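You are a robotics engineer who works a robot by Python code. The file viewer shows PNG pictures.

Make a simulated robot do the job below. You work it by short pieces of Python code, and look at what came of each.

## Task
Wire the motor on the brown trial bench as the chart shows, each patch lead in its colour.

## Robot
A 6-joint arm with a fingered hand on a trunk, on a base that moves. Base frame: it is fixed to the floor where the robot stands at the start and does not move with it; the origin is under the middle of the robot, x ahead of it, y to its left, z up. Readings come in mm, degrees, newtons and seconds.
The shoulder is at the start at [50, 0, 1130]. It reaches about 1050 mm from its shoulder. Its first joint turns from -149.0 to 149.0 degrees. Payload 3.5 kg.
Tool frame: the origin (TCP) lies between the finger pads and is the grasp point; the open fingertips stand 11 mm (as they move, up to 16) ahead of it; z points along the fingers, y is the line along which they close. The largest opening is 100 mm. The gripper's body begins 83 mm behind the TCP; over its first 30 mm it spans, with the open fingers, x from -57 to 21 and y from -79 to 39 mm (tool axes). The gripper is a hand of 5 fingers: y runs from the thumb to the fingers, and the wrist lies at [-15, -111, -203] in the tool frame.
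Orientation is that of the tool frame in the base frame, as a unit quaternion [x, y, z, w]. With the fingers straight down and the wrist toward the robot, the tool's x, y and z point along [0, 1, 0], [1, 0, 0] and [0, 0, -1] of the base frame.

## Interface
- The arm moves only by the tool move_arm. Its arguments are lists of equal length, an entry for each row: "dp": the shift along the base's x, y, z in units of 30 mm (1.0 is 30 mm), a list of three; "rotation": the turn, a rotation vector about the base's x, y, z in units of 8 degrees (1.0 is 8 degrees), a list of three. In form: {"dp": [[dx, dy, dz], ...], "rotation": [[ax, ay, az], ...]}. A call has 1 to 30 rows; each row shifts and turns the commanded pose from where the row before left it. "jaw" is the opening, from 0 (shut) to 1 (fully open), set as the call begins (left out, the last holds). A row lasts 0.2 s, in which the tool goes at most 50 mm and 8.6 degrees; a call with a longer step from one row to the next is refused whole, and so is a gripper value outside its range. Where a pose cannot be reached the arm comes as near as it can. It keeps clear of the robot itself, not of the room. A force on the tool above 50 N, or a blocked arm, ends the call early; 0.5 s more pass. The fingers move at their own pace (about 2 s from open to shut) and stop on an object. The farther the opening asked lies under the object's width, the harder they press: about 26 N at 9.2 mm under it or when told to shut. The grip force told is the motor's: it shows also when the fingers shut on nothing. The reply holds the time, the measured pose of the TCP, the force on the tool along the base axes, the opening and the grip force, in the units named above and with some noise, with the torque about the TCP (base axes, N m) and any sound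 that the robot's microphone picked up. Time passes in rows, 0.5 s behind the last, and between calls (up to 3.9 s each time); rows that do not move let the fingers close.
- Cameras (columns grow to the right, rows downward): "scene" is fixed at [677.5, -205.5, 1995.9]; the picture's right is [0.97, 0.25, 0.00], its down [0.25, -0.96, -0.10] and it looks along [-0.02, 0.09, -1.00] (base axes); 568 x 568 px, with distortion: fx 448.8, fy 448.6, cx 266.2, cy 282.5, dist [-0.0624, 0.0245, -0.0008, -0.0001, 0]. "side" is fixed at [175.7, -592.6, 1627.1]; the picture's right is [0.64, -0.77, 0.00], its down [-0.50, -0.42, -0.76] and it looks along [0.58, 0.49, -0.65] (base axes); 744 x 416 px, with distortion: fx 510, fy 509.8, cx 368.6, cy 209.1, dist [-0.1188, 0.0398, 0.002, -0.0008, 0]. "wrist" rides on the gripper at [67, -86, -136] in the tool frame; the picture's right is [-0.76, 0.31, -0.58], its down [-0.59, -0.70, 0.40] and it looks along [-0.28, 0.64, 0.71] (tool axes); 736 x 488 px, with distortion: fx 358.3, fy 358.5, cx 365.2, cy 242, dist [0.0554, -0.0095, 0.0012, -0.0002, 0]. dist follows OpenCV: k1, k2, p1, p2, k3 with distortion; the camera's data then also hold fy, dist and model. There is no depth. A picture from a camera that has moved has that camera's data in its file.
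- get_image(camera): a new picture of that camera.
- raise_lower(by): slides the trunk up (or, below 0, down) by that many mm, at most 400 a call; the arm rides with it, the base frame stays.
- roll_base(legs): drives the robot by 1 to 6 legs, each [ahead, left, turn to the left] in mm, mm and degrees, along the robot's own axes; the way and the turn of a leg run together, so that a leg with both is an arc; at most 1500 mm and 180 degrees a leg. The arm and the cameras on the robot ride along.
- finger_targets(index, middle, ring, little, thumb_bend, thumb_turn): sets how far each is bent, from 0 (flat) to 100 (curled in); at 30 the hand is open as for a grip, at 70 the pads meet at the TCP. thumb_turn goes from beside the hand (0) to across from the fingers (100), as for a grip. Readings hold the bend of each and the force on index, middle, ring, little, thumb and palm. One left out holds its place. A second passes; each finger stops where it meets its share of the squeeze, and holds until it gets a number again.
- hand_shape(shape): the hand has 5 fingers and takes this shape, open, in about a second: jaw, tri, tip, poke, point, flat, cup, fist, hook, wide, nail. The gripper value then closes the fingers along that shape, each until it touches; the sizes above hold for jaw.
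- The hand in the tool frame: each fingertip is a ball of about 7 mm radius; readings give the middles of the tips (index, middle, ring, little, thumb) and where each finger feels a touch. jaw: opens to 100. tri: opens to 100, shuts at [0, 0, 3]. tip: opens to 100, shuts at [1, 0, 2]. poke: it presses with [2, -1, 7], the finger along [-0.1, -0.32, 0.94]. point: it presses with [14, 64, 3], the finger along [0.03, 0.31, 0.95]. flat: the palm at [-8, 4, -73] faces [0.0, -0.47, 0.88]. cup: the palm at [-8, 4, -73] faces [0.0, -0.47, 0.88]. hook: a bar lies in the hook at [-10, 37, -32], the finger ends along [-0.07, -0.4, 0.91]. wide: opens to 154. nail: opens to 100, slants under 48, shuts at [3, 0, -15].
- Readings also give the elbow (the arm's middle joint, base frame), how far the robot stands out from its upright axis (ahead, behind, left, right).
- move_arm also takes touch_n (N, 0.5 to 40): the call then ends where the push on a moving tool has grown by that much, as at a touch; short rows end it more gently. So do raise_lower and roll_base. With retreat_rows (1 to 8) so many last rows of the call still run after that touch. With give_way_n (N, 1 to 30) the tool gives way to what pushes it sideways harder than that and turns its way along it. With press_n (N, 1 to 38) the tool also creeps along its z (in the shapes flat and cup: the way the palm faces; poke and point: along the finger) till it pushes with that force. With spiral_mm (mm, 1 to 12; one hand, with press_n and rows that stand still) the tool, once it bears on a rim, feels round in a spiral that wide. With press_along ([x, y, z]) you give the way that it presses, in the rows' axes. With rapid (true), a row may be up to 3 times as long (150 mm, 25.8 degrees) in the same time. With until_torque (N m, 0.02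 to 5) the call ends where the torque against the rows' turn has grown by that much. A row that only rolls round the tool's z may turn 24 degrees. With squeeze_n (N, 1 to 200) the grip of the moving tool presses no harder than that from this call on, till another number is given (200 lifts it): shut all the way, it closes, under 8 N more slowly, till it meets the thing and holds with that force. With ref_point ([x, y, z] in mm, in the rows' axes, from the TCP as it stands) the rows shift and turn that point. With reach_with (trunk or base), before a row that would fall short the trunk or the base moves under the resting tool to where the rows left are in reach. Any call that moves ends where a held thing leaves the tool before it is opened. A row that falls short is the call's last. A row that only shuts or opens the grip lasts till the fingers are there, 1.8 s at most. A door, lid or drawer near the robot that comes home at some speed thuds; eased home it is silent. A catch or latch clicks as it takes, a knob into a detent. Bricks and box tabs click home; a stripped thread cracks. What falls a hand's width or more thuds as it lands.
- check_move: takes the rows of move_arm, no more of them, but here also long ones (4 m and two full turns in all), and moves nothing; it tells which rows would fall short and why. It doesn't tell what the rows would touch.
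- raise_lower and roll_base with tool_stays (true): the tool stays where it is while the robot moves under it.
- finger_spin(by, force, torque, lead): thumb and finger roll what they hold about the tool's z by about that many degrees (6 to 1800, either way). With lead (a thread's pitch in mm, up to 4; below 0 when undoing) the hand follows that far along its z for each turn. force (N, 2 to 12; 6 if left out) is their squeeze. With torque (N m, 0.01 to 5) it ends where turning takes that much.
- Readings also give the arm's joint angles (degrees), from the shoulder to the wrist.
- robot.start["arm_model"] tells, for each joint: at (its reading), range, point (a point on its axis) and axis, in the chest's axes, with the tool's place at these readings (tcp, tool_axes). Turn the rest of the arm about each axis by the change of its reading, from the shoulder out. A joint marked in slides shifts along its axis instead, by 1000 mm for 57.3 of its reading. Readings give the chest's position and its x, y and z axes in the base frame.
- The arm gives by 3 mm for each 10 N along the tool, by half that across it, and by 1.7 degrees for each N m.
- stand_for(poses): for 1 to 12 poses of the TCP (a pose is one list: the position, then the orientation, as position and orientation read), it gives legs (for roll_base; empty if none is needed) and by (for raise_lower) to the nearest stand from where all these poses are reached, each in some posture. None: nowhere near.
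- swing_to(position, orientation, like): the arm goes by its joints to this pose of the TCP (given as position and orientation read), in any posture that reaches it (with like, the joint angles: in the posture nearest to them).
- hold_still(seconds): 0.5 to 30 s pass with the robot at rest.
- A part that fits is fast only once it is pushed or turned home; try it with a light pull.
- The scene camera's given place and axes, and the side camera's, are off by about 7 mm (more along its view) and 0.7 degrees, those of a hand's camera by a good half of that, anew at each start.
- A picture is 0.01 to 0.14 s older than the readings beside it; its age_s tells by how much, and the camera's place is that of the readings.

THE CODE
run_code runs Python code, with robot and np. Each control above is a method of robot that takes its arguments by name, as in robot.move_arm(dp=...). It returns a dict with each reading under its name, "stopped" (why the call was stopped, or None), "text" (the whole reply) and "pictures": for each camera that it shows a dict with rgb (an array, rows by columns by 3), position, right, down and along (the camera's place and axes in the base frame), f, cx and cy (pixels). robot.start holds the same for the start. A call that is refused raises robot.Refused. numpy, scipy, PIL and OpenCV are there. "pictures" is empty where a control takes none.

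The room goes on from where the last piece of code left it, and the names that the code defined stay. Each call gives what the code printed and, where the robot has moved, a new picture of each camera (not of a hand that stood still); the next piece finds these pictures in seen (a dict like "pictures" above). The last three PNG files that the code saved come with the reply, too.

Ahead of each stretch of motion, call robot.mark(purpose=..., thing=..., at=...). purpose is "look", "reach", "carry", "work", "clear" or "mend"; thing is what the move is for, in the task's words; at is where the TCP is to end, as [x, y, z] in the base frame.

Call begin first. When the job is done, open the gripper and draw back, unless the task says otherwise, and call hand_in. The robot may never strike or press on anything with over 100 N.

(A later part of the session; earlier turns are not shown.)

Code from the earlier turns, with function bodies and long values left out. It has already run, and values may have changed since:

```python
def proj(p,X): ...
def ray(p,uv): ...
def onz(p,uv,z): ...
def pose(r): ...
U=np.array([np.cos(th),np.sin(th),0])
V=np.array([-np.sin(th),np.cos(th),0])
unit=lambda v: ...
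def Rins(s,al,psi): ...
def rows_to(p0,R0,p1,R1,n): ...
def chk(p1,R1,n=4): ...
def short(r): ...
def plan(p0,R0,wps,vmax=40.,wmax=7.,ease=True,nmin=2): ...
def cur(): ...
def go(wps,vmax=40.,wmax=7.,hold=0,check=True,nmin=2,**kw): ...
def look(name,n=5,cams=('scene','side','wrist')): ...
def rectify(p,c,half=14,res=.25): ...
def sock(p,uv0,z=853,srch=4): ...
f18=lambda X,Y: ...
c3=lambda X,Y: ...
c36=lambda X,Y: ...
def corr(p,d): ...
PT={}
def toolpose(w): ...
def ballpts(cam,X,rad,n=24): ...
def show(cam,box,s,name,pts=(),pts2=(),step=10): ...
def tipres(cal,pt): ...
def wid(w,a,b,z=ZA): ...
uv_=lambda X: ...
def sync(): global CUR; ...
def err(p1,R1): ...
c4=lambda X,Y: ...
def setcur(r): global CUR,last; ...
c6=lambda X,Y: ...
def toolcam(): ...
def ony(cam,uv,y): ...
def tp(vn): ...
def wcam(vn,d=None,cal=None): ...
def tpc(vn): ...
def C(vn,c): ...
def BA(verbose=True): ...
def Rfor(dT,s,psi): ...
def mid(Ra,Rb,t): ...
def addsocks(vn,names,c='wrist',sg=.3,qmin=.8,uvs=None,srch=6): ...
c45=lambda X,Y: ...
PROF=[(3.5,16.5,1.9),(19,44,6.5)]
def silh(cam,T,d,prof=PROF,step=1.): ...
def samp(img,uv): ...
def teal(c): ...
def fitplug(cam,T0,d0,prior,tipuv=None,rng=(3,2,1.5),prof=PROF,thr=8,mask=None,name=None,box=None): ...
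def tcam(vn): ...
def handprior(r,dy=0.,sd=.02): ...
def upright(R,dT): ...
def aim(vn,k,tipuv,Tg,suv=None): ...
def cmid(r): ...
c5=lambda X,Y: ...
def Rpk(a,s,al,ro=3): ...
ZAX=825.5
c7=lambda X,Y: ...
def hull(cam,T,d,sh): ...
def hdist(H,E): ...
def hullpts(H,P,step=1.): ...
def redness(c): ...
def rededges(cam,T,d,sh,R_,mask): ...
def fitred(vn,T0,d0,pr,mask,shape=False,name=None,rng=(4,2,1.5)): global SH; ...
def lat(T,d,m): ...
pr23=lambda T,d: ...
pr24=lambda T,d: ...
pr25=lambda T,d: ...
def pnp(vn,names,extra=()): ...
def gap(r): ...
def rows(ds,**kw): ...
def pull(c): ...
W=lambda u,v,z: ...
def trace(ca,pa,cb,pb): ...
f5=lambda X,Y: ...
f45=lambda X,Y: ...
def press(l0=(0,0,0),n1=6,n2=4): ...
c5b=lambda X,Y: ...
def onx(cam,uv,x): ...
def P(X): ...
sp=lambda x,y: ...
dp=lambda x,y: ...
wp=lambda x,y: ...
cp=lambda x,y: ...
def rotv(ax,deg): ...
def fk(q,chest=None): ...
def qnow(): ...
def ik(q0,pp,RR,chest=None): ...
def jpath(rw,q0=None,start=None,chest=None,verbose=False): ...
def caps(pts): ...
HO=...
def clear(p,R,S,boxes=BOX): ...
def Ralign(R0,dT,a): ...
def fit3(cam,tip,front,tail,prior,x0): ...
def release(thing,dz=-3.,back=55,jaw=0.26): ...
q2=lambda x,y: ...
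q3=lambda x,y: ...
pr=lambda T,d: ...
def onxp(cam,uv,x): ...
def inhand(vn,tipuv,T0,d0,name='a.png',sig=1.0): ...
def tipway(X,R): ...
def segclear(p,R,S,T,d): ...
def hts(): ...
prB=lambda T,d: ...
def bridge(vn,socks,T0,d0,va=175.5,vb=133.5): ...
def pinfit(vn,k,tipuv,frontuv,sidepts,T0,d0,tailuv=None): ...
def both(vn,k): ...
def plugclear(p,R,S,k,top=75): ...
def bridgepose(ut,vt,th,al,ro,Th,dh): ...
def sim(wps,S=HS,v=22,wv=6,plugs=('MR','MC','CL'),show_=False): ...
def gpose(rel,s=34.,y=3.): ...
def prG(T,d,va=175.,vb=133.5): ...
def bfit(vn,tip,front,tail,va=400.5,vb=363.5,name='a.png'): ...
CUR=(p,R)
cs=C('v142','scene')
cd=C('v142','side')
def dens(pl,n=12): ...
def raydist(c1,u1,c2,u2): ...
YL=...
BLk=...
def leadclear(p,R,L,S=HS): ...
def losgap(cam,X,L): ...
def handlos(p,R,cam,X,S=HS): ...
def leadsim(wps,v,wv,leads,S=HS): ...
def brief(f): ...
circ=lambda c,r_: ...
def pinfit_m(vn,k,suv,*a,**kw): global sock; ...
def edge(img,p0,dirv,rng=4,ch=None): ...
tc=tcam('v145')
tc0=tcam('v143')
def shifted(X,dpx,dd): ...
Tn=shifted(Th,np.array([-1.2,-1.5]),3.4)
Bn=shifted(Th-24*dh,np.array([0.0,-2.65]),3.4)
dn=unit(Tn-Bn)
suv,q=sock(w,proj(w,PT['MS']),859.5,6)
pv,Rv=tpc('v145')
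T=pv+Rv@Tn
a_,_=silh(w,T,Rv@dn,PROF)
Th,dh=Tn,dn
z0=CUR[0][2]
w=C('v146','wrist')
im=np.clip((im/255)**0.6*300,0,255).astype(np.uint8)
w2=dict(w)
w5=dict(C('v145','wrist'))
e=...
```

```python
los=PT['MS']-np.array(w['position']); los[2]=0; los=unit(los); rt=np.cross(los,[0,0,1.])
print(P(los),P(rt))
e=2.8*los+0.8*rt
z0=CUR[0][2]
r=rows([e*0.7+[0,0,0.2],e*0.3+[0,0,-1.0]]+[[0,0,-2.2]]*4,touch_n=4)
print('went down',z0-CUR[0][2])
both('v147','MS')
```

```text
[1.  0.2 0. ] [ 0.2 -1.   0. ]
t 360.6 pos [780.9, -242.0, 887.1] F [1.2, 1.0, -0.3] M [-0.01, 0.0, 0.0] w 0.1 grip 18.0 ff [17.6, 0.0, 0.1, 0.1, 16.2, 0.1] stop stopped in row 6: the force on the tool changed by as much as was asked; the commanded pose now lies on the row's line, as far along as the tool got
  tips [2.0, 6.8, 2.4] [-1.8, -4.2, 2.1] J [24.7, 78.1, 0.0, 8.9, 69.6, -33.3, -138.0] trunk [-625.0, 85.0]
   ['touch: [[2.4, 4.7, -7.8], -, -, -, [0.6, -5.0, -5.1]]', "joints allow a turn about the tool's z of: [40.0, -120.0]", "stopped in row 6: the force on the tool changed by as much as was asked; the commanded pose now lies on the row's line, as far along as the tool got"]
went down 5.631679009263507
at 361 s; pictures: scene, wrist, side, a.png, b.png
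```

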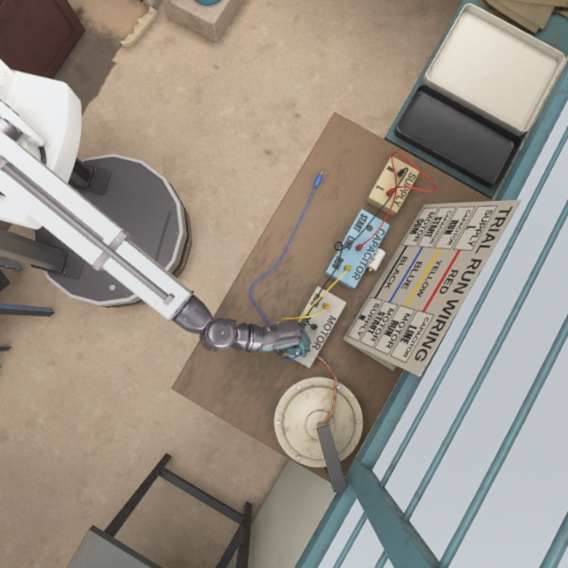

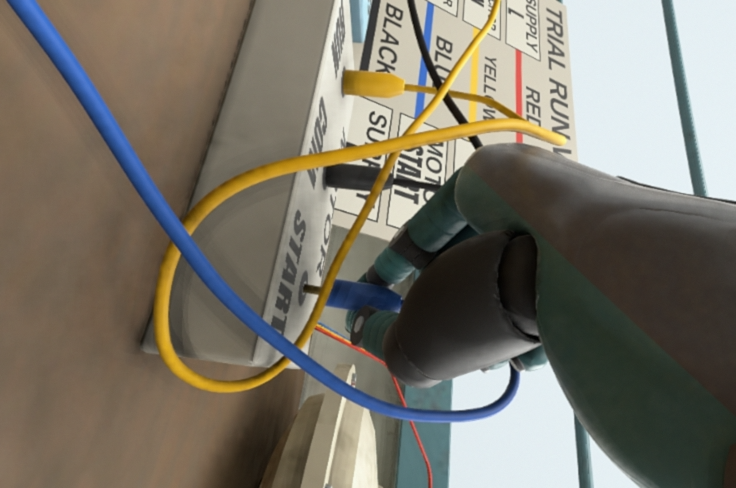

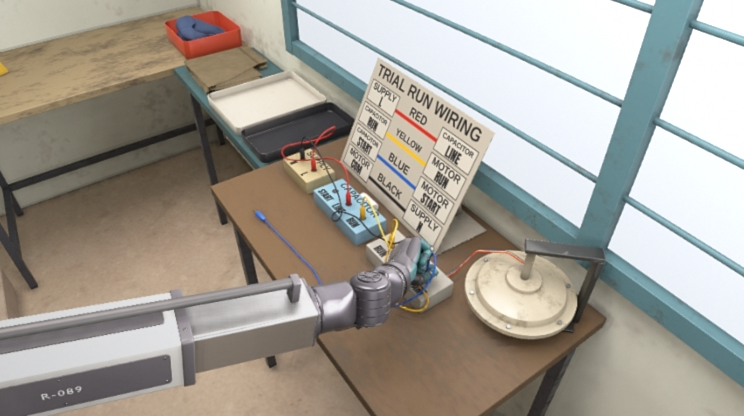

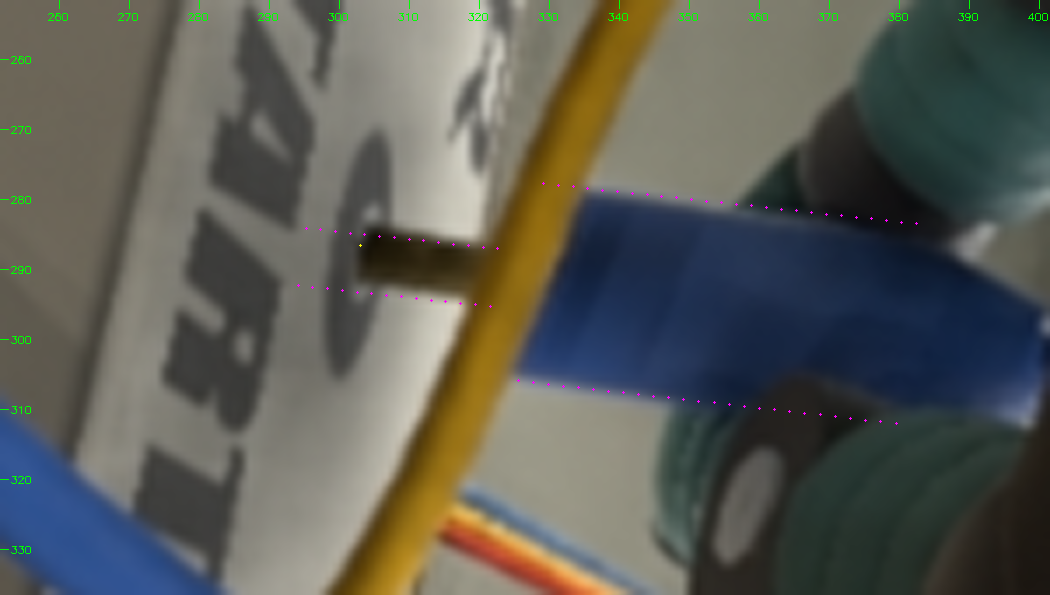

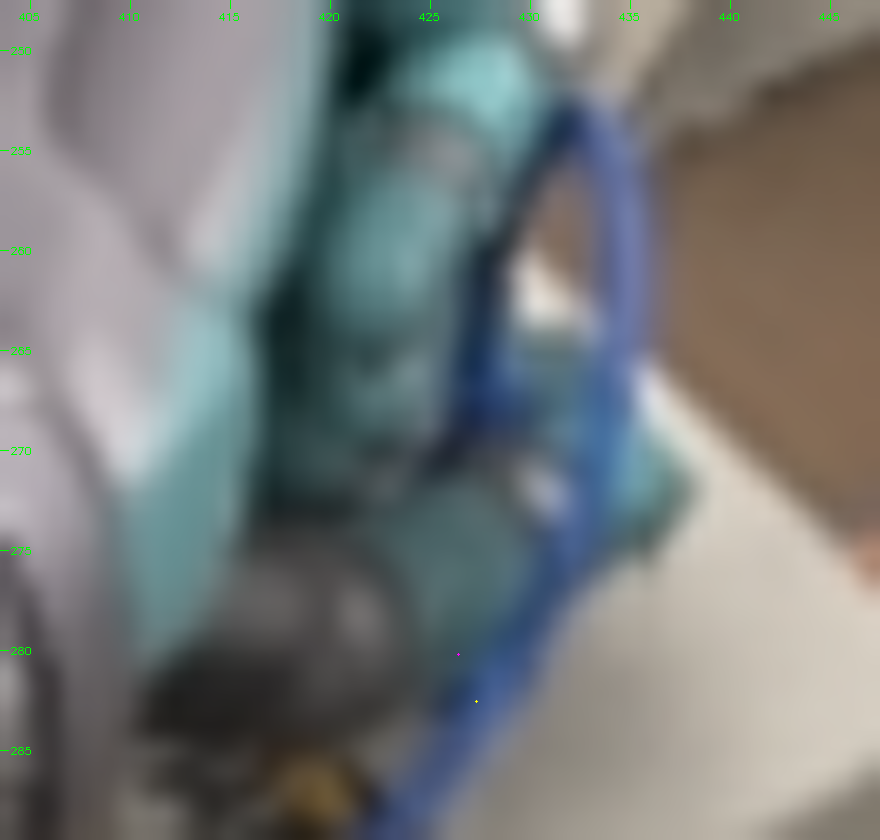

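```python
robot.mark(purpose="work",thing="blue patch lead plug into MOTOR START",at=[float(x) for x in np.round(CUR[0]-[0,0,12])])
z0=CUR[0][2]
r=rows([[0,0,-2.1]]*9,touch_n=23,squeeze_n=26)
print('went down',z0-CUR[0][2]); print([l for l in r['text'].split('\n') if 'heard' in l])
both('v148','MS')
```

```text
t 363.0 pos [782.7, -240.3, 875.4] F [8.7, 1.0, 15.4] M [0.17, 0.14, -0.06] w 0.1 grip 26.1 ff [27.9, 0.0, 0.0, 0.0, 22.3, 0.0] stop None
  tips [2.0, 6.8, 2.4] [-6.2, -0.9, -0.6] J [24.6, 76.9, 0.0, 9.2, 71.5, -32.8, -139.9] trunk [-625.0, 85.0]
   ['touch: [[1.8, 5.0, -6.8], -, -, -, [-3.4, -2.9, -8.9]]', "joints allow a turn about the tool's z of: [40.0, -120.0]"]
went down 13.065534543568674
[]
at 363 s; pictures: scene, wrist, side, a.png, b.png
```

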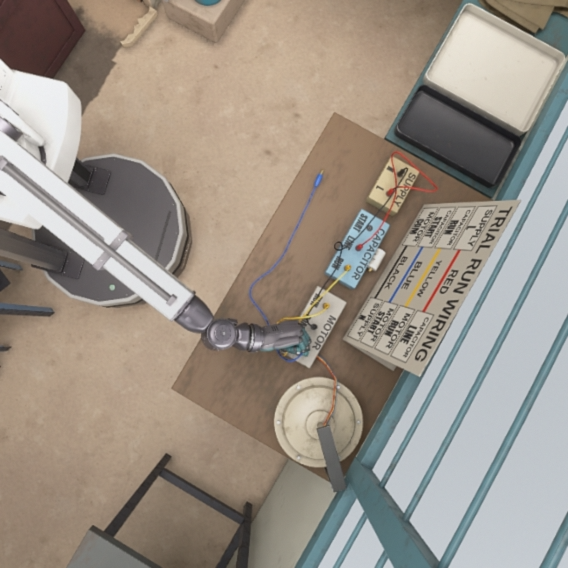

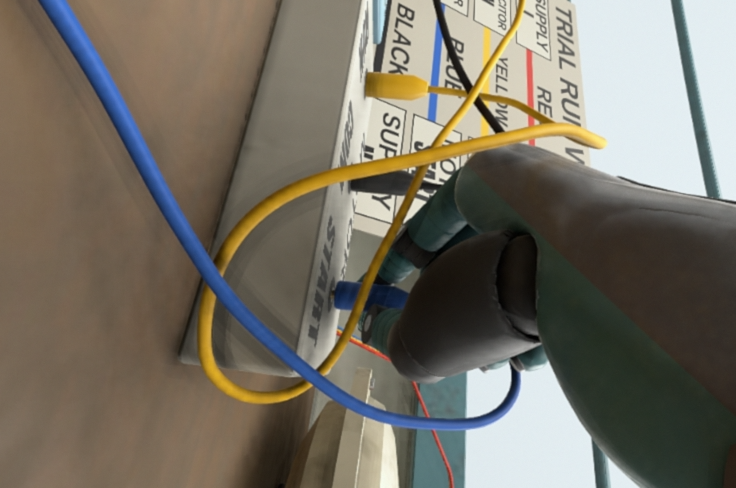

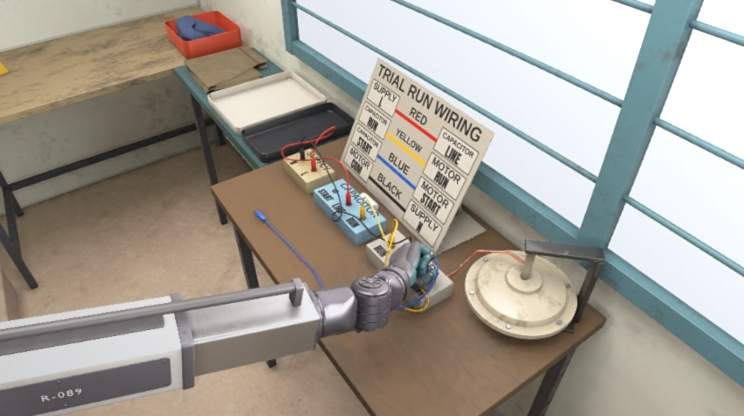

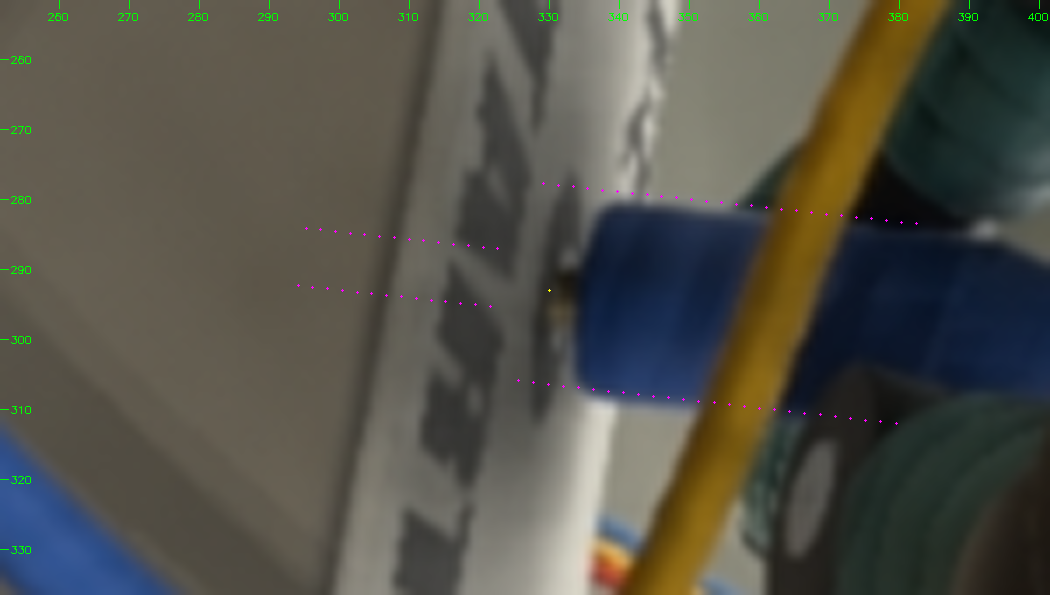

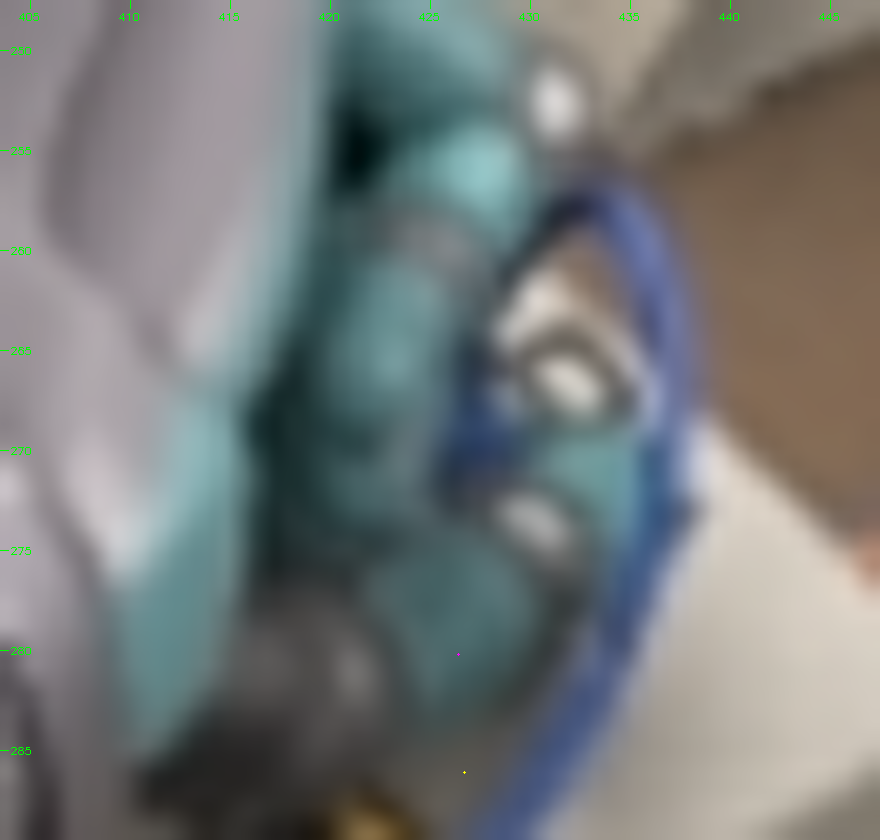

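```python
z0=CUR[0][2]
r=rows([[0.3,0,-2.0]]*4,touch_n=10,squeeze_n=26)
print('went down',z0-CUR[0][2]); print([l for l in r['text'].split('\n') if 'heard' in l])
both('v149','MS')
```

```text
t 364.5 pos [783.3, -240.4, 872.5] F [7.1, 1.2, 6.3] M [0.16, 0.04, -0.03] w 0.1 grip 26.2 ff [30.6, 0.0, 0.0, 0.0, 24.9, 0.0] stop stopped in row 4: the force on the tool changed by as much as was asked; the commanded pose now lies on the row's line, as far along as the tool got
  tips [1.9, 6.2, 0.7] [-7.1, -0.4, 0.2] J [24.6, 76.7, 0.0, 9.2, 72.1, -32.8, -140.3] trunk [-625.0, 85.0]
   ['touch: [[2.2, 5.3, -7.2], -, -, -, [-4.2, -4.1, -9.8]]', "joints allow a turn about the tool's z of: [40.0, -120.0]", 'heard: snap', "stopped in row 4: the force on the tool changed by as much as was asked; the commanded pose now lies on the row's line, as far along as the tool got"]
went down 2.2604770765487956
['heard: snap']
at 364 s; pictures: scene, wrist, side, a.png, b.png
```

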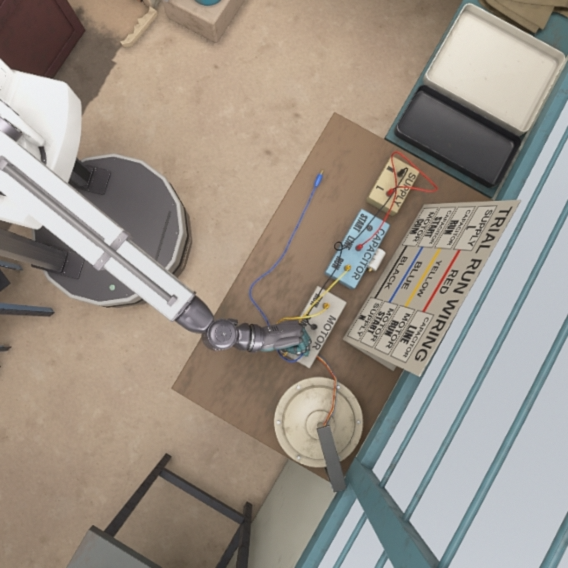

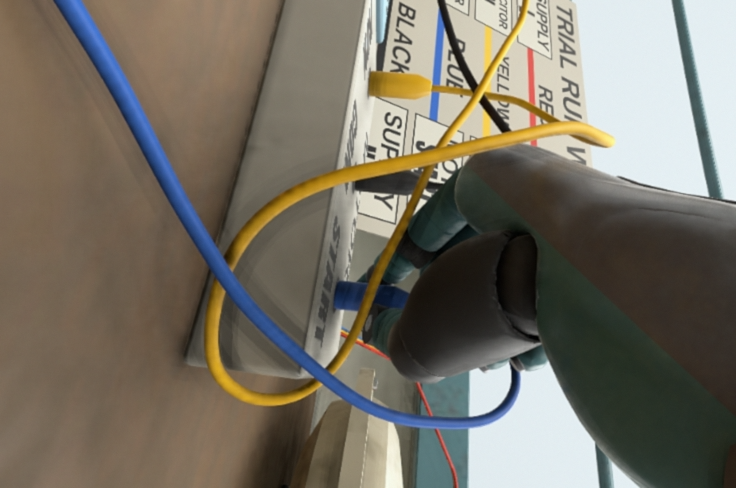

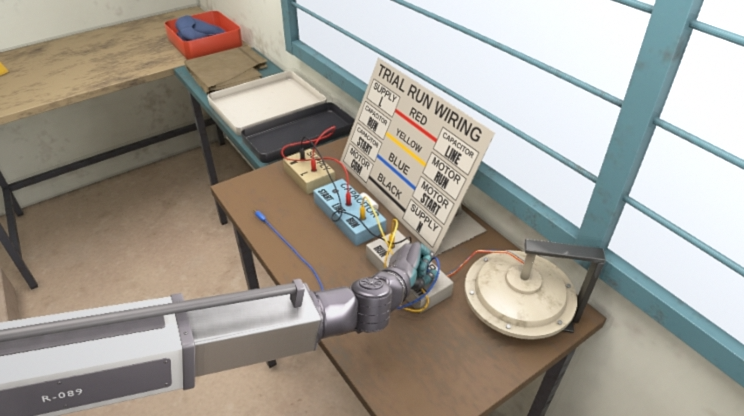

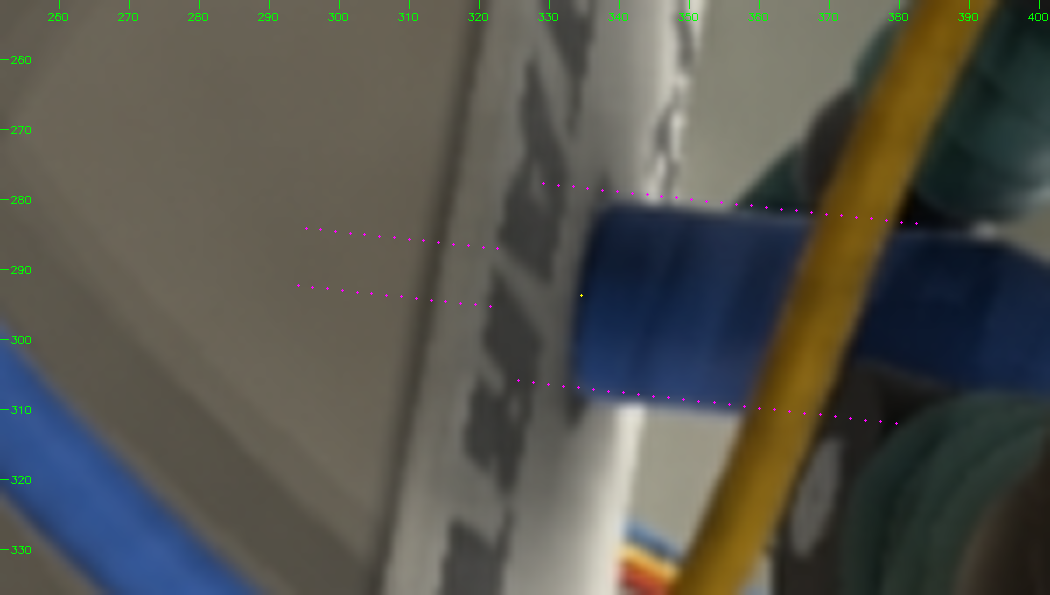

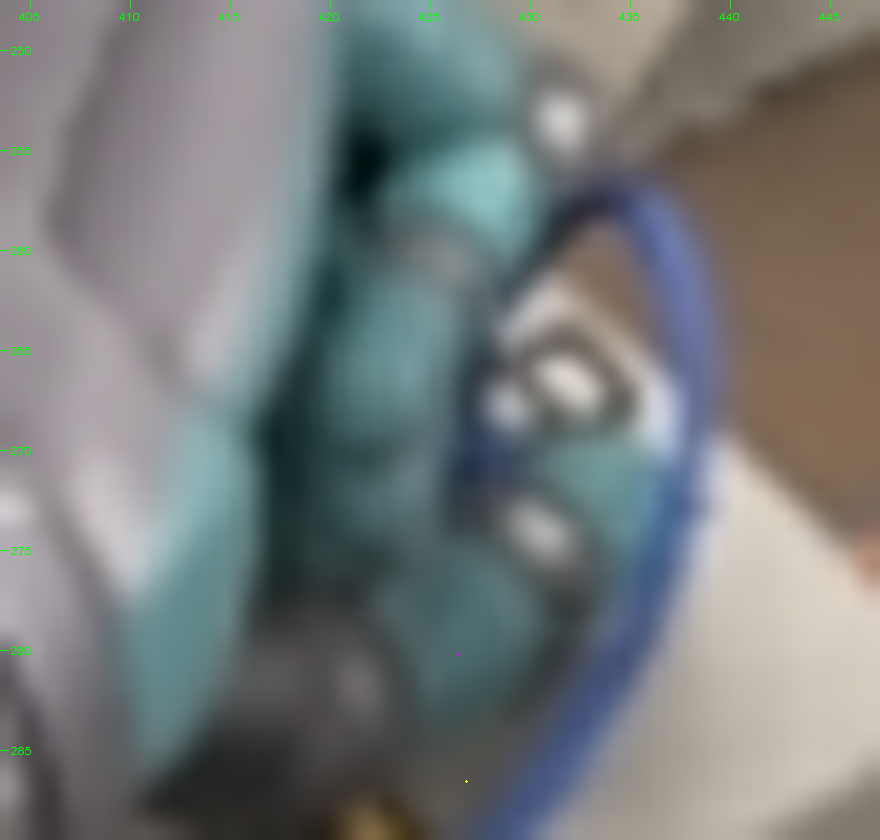

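```python
print(brief(pull))
r=pull(0.55)
both('v150','MS')
```

```text
last 'ft_force' [] 2 [] ->f, f 3 + c * ->L 
 rows + NULL 0 0 L 4 / build_lis3 build_lis1 4 * build_lis0 (0, 0, 0) list_exte1 build_lis1 2 * + call1 ->r, r 'mean force' [] 2 [] ->f2 print + NULL 'pulled' L '->' f2 call4 pop_top 
 f2 -1.5 compare_o148 pop_jump_51 
 rows + NULL 0 0 f2 3 + L * max + NULL f, f2 - 3 call2 / 2 / build_lis3 build_lis1 2 * build_lis0 (0, 0, 0) list_exte1 build_lis1 2 * + call1 ->r 
 r return_va
t 365.7 pos [783.1, -239.5, 873.5] F [5.3, 1.1, -4.2] M [0.03, -0.08, -0.07] w 0.1 grip 25.6 ff [31.2, 0.0, 0.0, 0.0, 26.0, 0.0] stop None
  tips [1.9, 6.2, 0.7] [-6.2, -1.2, -0.8] J [24.6, 76.9, 0.0, 9.1, 71.0, -32.6, -139.7] trunk [-625.0, 85.0]
   ['mean force: [6.38, 1.55, -4.11]', 'touch: [[2.6, 4.2, -7.1], -, -, -, [-2.7, -3.2, -9.5]]', "joints allow a turn about the tool's z of: [40.0, -120.0]"]
pulled 5.115000000000001 -> -4.11
at 366 s; pictures: scene, wrist, side, a.png, b.png
```

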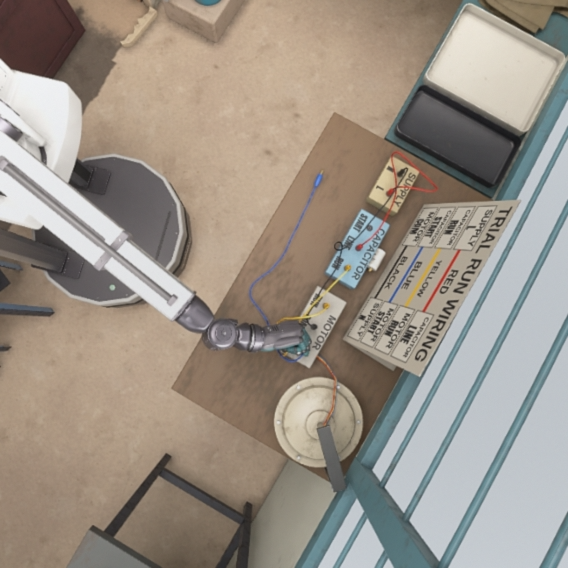

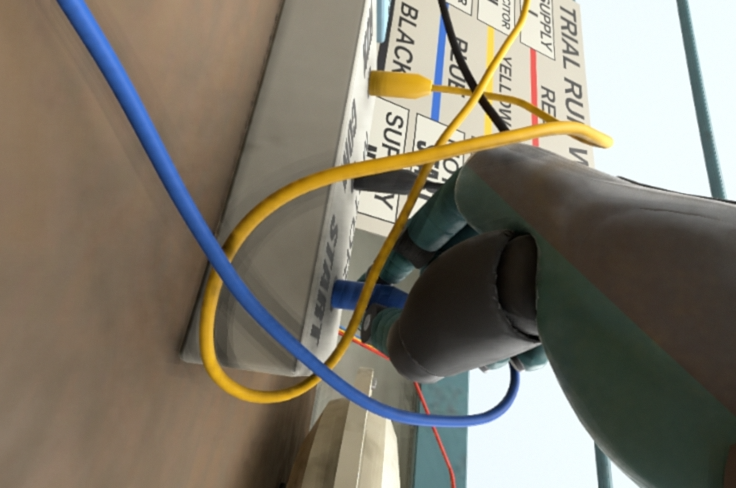

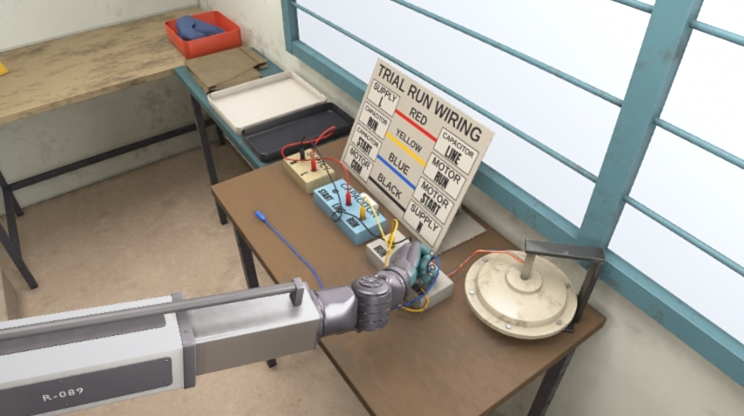

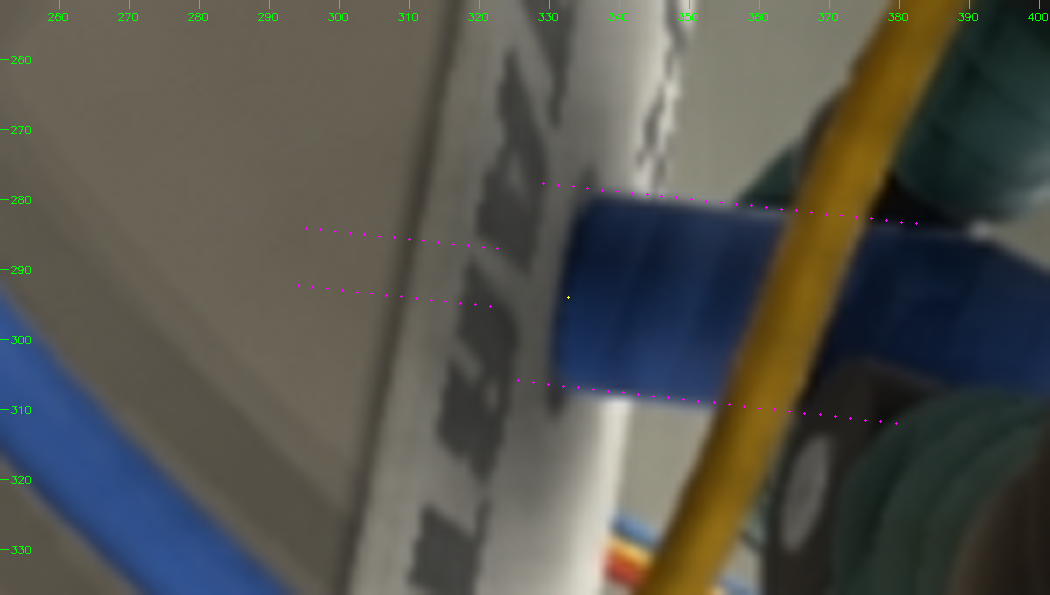

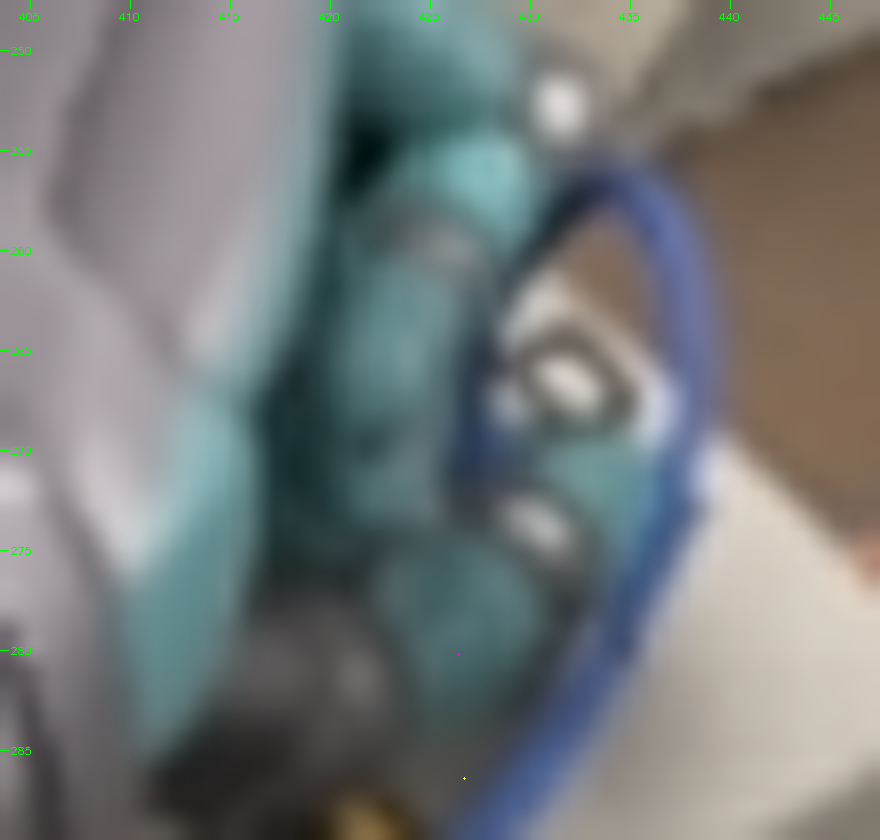

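```python
cs=C('v150','scene'); cd=C('v150','side')
show(cs,(298,160,338,205),22,'a.png',step=5)
show(cd,(243,198,283,236),24,'b.png',step=5)
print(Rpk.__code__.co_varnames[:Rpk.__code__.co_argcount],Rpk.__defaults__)
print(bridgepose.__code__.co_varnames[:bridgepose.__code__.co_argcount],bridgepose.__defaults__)
print(brief(pr)); print(brief(release))
```

```text
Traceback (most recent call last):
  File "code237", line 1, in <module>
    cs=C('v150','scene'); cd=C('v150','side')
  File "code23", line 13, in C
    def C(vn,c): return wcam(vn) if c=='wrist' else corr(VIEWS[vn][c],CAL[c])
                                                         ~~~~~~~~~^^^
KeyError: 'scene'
at 366 s; pictures: none, as the robot has not moved
```

```python
_=look('v151')
cs=C('v151','scene'); cd=C('v151','side')
show(cs,(298,160,338,205),22,'a.png',step=5)
show(cd,(243,198,283,236),24,'b.png',step=5)
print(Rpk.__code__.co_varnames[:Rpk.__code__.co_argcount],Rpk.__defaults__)
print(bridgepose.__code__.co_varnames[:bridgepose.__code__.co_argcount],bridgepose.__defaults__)
print(brief(pr)); print(brief(release))
```

```text
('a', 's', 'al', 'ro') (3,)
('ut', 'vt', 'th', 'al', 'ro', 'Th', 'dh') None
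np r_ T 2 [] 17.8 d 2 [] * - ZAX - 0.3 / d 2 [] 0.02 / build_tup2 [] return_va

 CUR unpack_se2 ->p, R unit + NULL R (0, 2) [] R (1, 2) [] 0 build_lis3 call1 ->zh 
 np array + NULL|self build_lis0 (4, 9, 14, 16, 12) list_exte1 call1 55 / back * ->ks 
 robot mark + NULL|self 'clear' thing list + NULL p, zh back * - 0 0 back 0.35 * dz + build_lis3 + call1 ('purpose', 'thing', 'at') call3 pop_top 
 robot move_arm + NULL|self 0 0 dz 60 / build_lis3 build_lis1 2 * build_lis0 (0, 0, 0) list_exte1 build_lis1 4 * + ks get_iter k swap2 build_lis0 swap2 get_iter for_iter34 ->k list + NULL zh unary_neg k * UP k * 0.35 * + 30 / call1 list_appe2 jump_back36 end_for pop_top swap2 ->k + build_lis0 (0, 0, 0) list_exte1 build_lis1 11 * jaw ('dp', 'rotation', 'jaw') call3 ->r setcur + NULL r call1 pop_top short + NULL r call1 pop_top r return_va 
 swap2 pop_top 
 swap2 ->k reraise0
at 366 s; pictures: a.png, b.png
```

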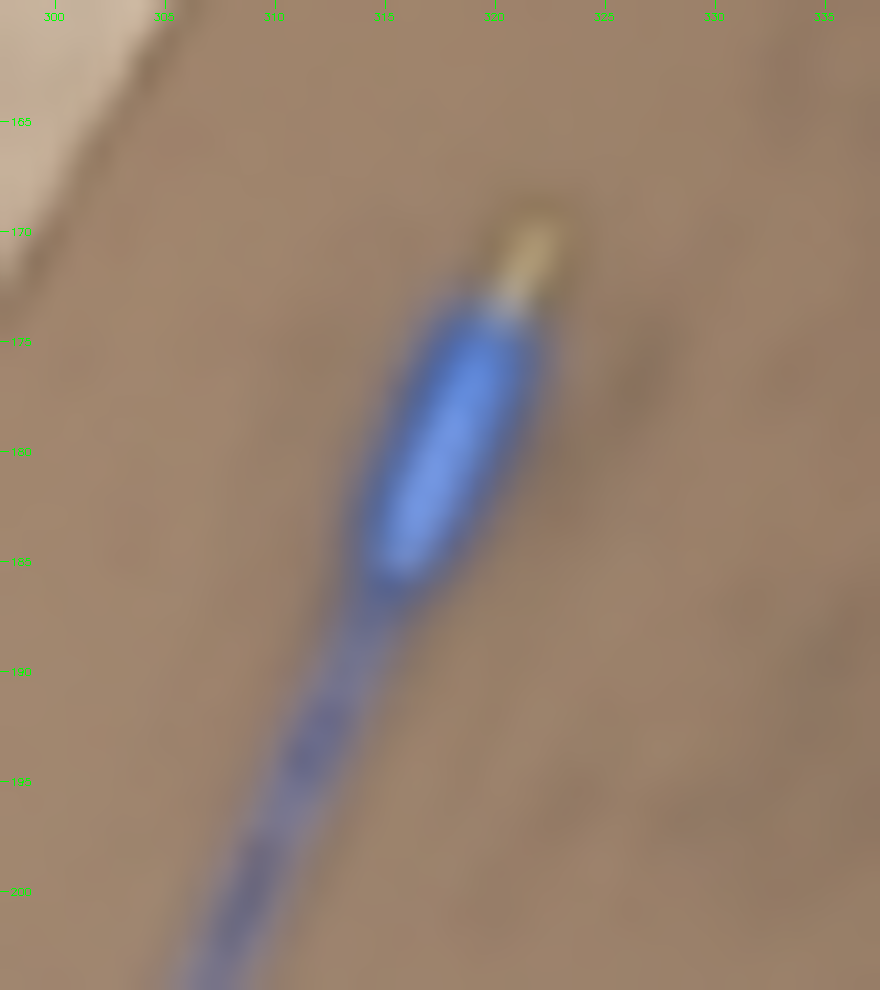

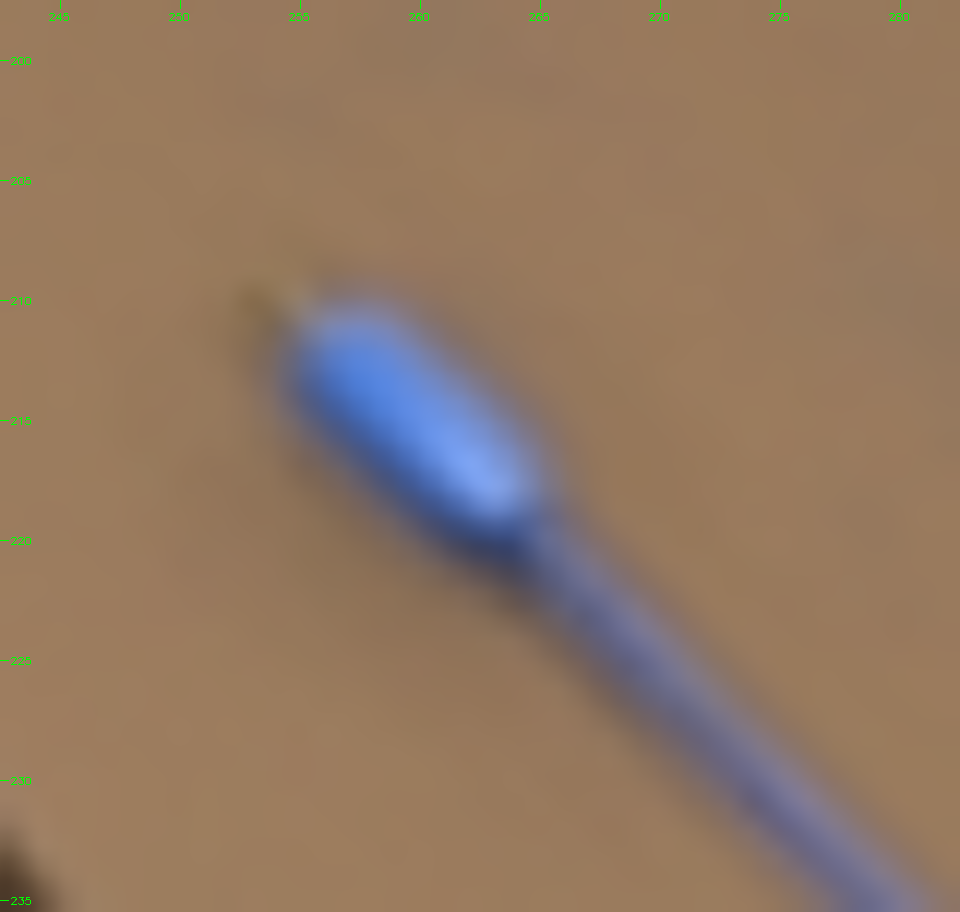

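```python
f=onz(cs,(320.2,173.8),ZAX); t=onz(cs,(315.0,186.0),ZAX); l=onz(cs,(310.2,197),ZAX-3)
db1=unit(f-t); Tb1=(f+t)/2+db1*35.4
print(P(f),P(t),P(l),np.linalg.norm(f-t),P(db1),P(Tb1))
print('side',P(onz(cd,(259.8,215.6),ZAX)),P((f+t)/2))
p,R=CUR; zt=R[:,2]
steps=[[0,0,-1.5]]+[[0,0,0]]*4+[list(-zt*k) for k in (4,9,13,16)]+[list(-zt*18),list(-zt*20),list(-zt*18),list(-zt*10)]
pe=p+np.sum(steps,0); print(P(pe))
q=p.copy()
for s_ in steps[4:]:
    q=q+s_; print(np.round(P(q)),round(leadclear(q,R,YL,HO)),round(leadclear(q,R,BLk,HO)))
robot.mark(purpose="clear",thing="blue patch lead plug in MOTOR START",at=[float(x) for x in np.round(pe)])
r=rows(steps,jaw=0.28)
```

```text
[629.2 402.8 825.5] [633.6 366.5 825.5] [637.1 334.7 822.5] 36.57004515403654 [-0.1  1.   0. ] [627.1 419.7 825.5]
side [631.5 386.7 825.5] [631.4 384.6 825.5]
[733.3  -0.5 934.8]
[818. -24. 874.] 0 19
[815. -23. 876.] 0 18
[808. -21. 881.] -7 17
[798. -18. 889.] -8 18
[785. -15. 898.] -6 22
[771. -11. 908.] -6 28
[755.  -6. 920.] 1 38
[741.  -3. 930.] 5 43
[733.  -0. 936.] 6 47
t 368.8 pos [705.1, -196.4, 937.9] F [0.2, -0.5, 0.8] M [-0.01, 0.0, -0.01] w 31.5 grip 0.1 ff [0.0, 0.0, 0.0, 0.1, 0.0, 0.0] stop None
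  tips [0.3, 21.3, 4.1] [0.7, -22.4, 3.2] J [23.7, 81.3, 0.0, 3.5, 64.2, -33.5, -131.5] trunk [-625.0, 85.0]
   ["joints allow a turn about the tool's z of: [30.0, -120.0]"]
at 369 s; pictures: scene, wrist, side
```

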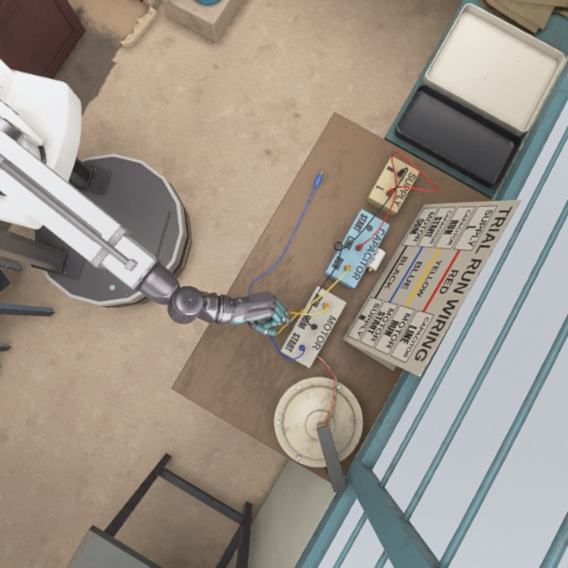

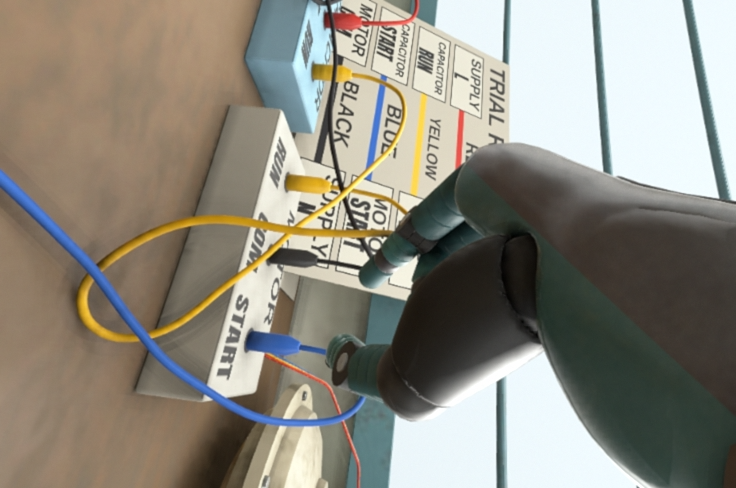

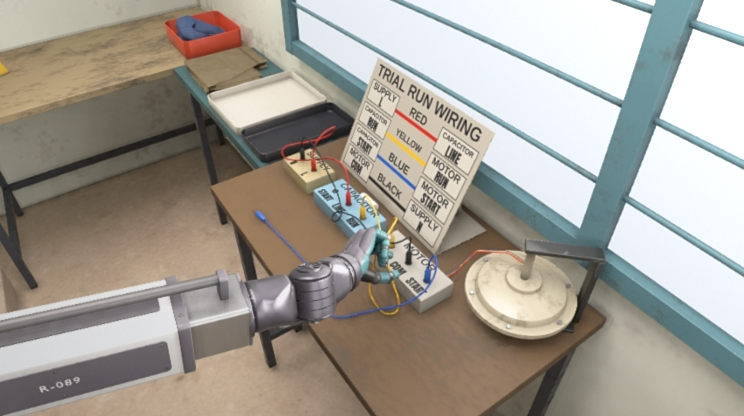

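```python
_=look('v152')
cs=C('v152','scene'); cd=C('v152','side'); w=C('v152','wrist')
show(cs,(240,270,340,370),10,'a.png')
show(cd,(335,190,455,325),8,'b.png')
show(w,(300,150,500,320),5,'c.png',step=20)
```

```text
at 369 s; pictures: a.png, b.png, c.png
```

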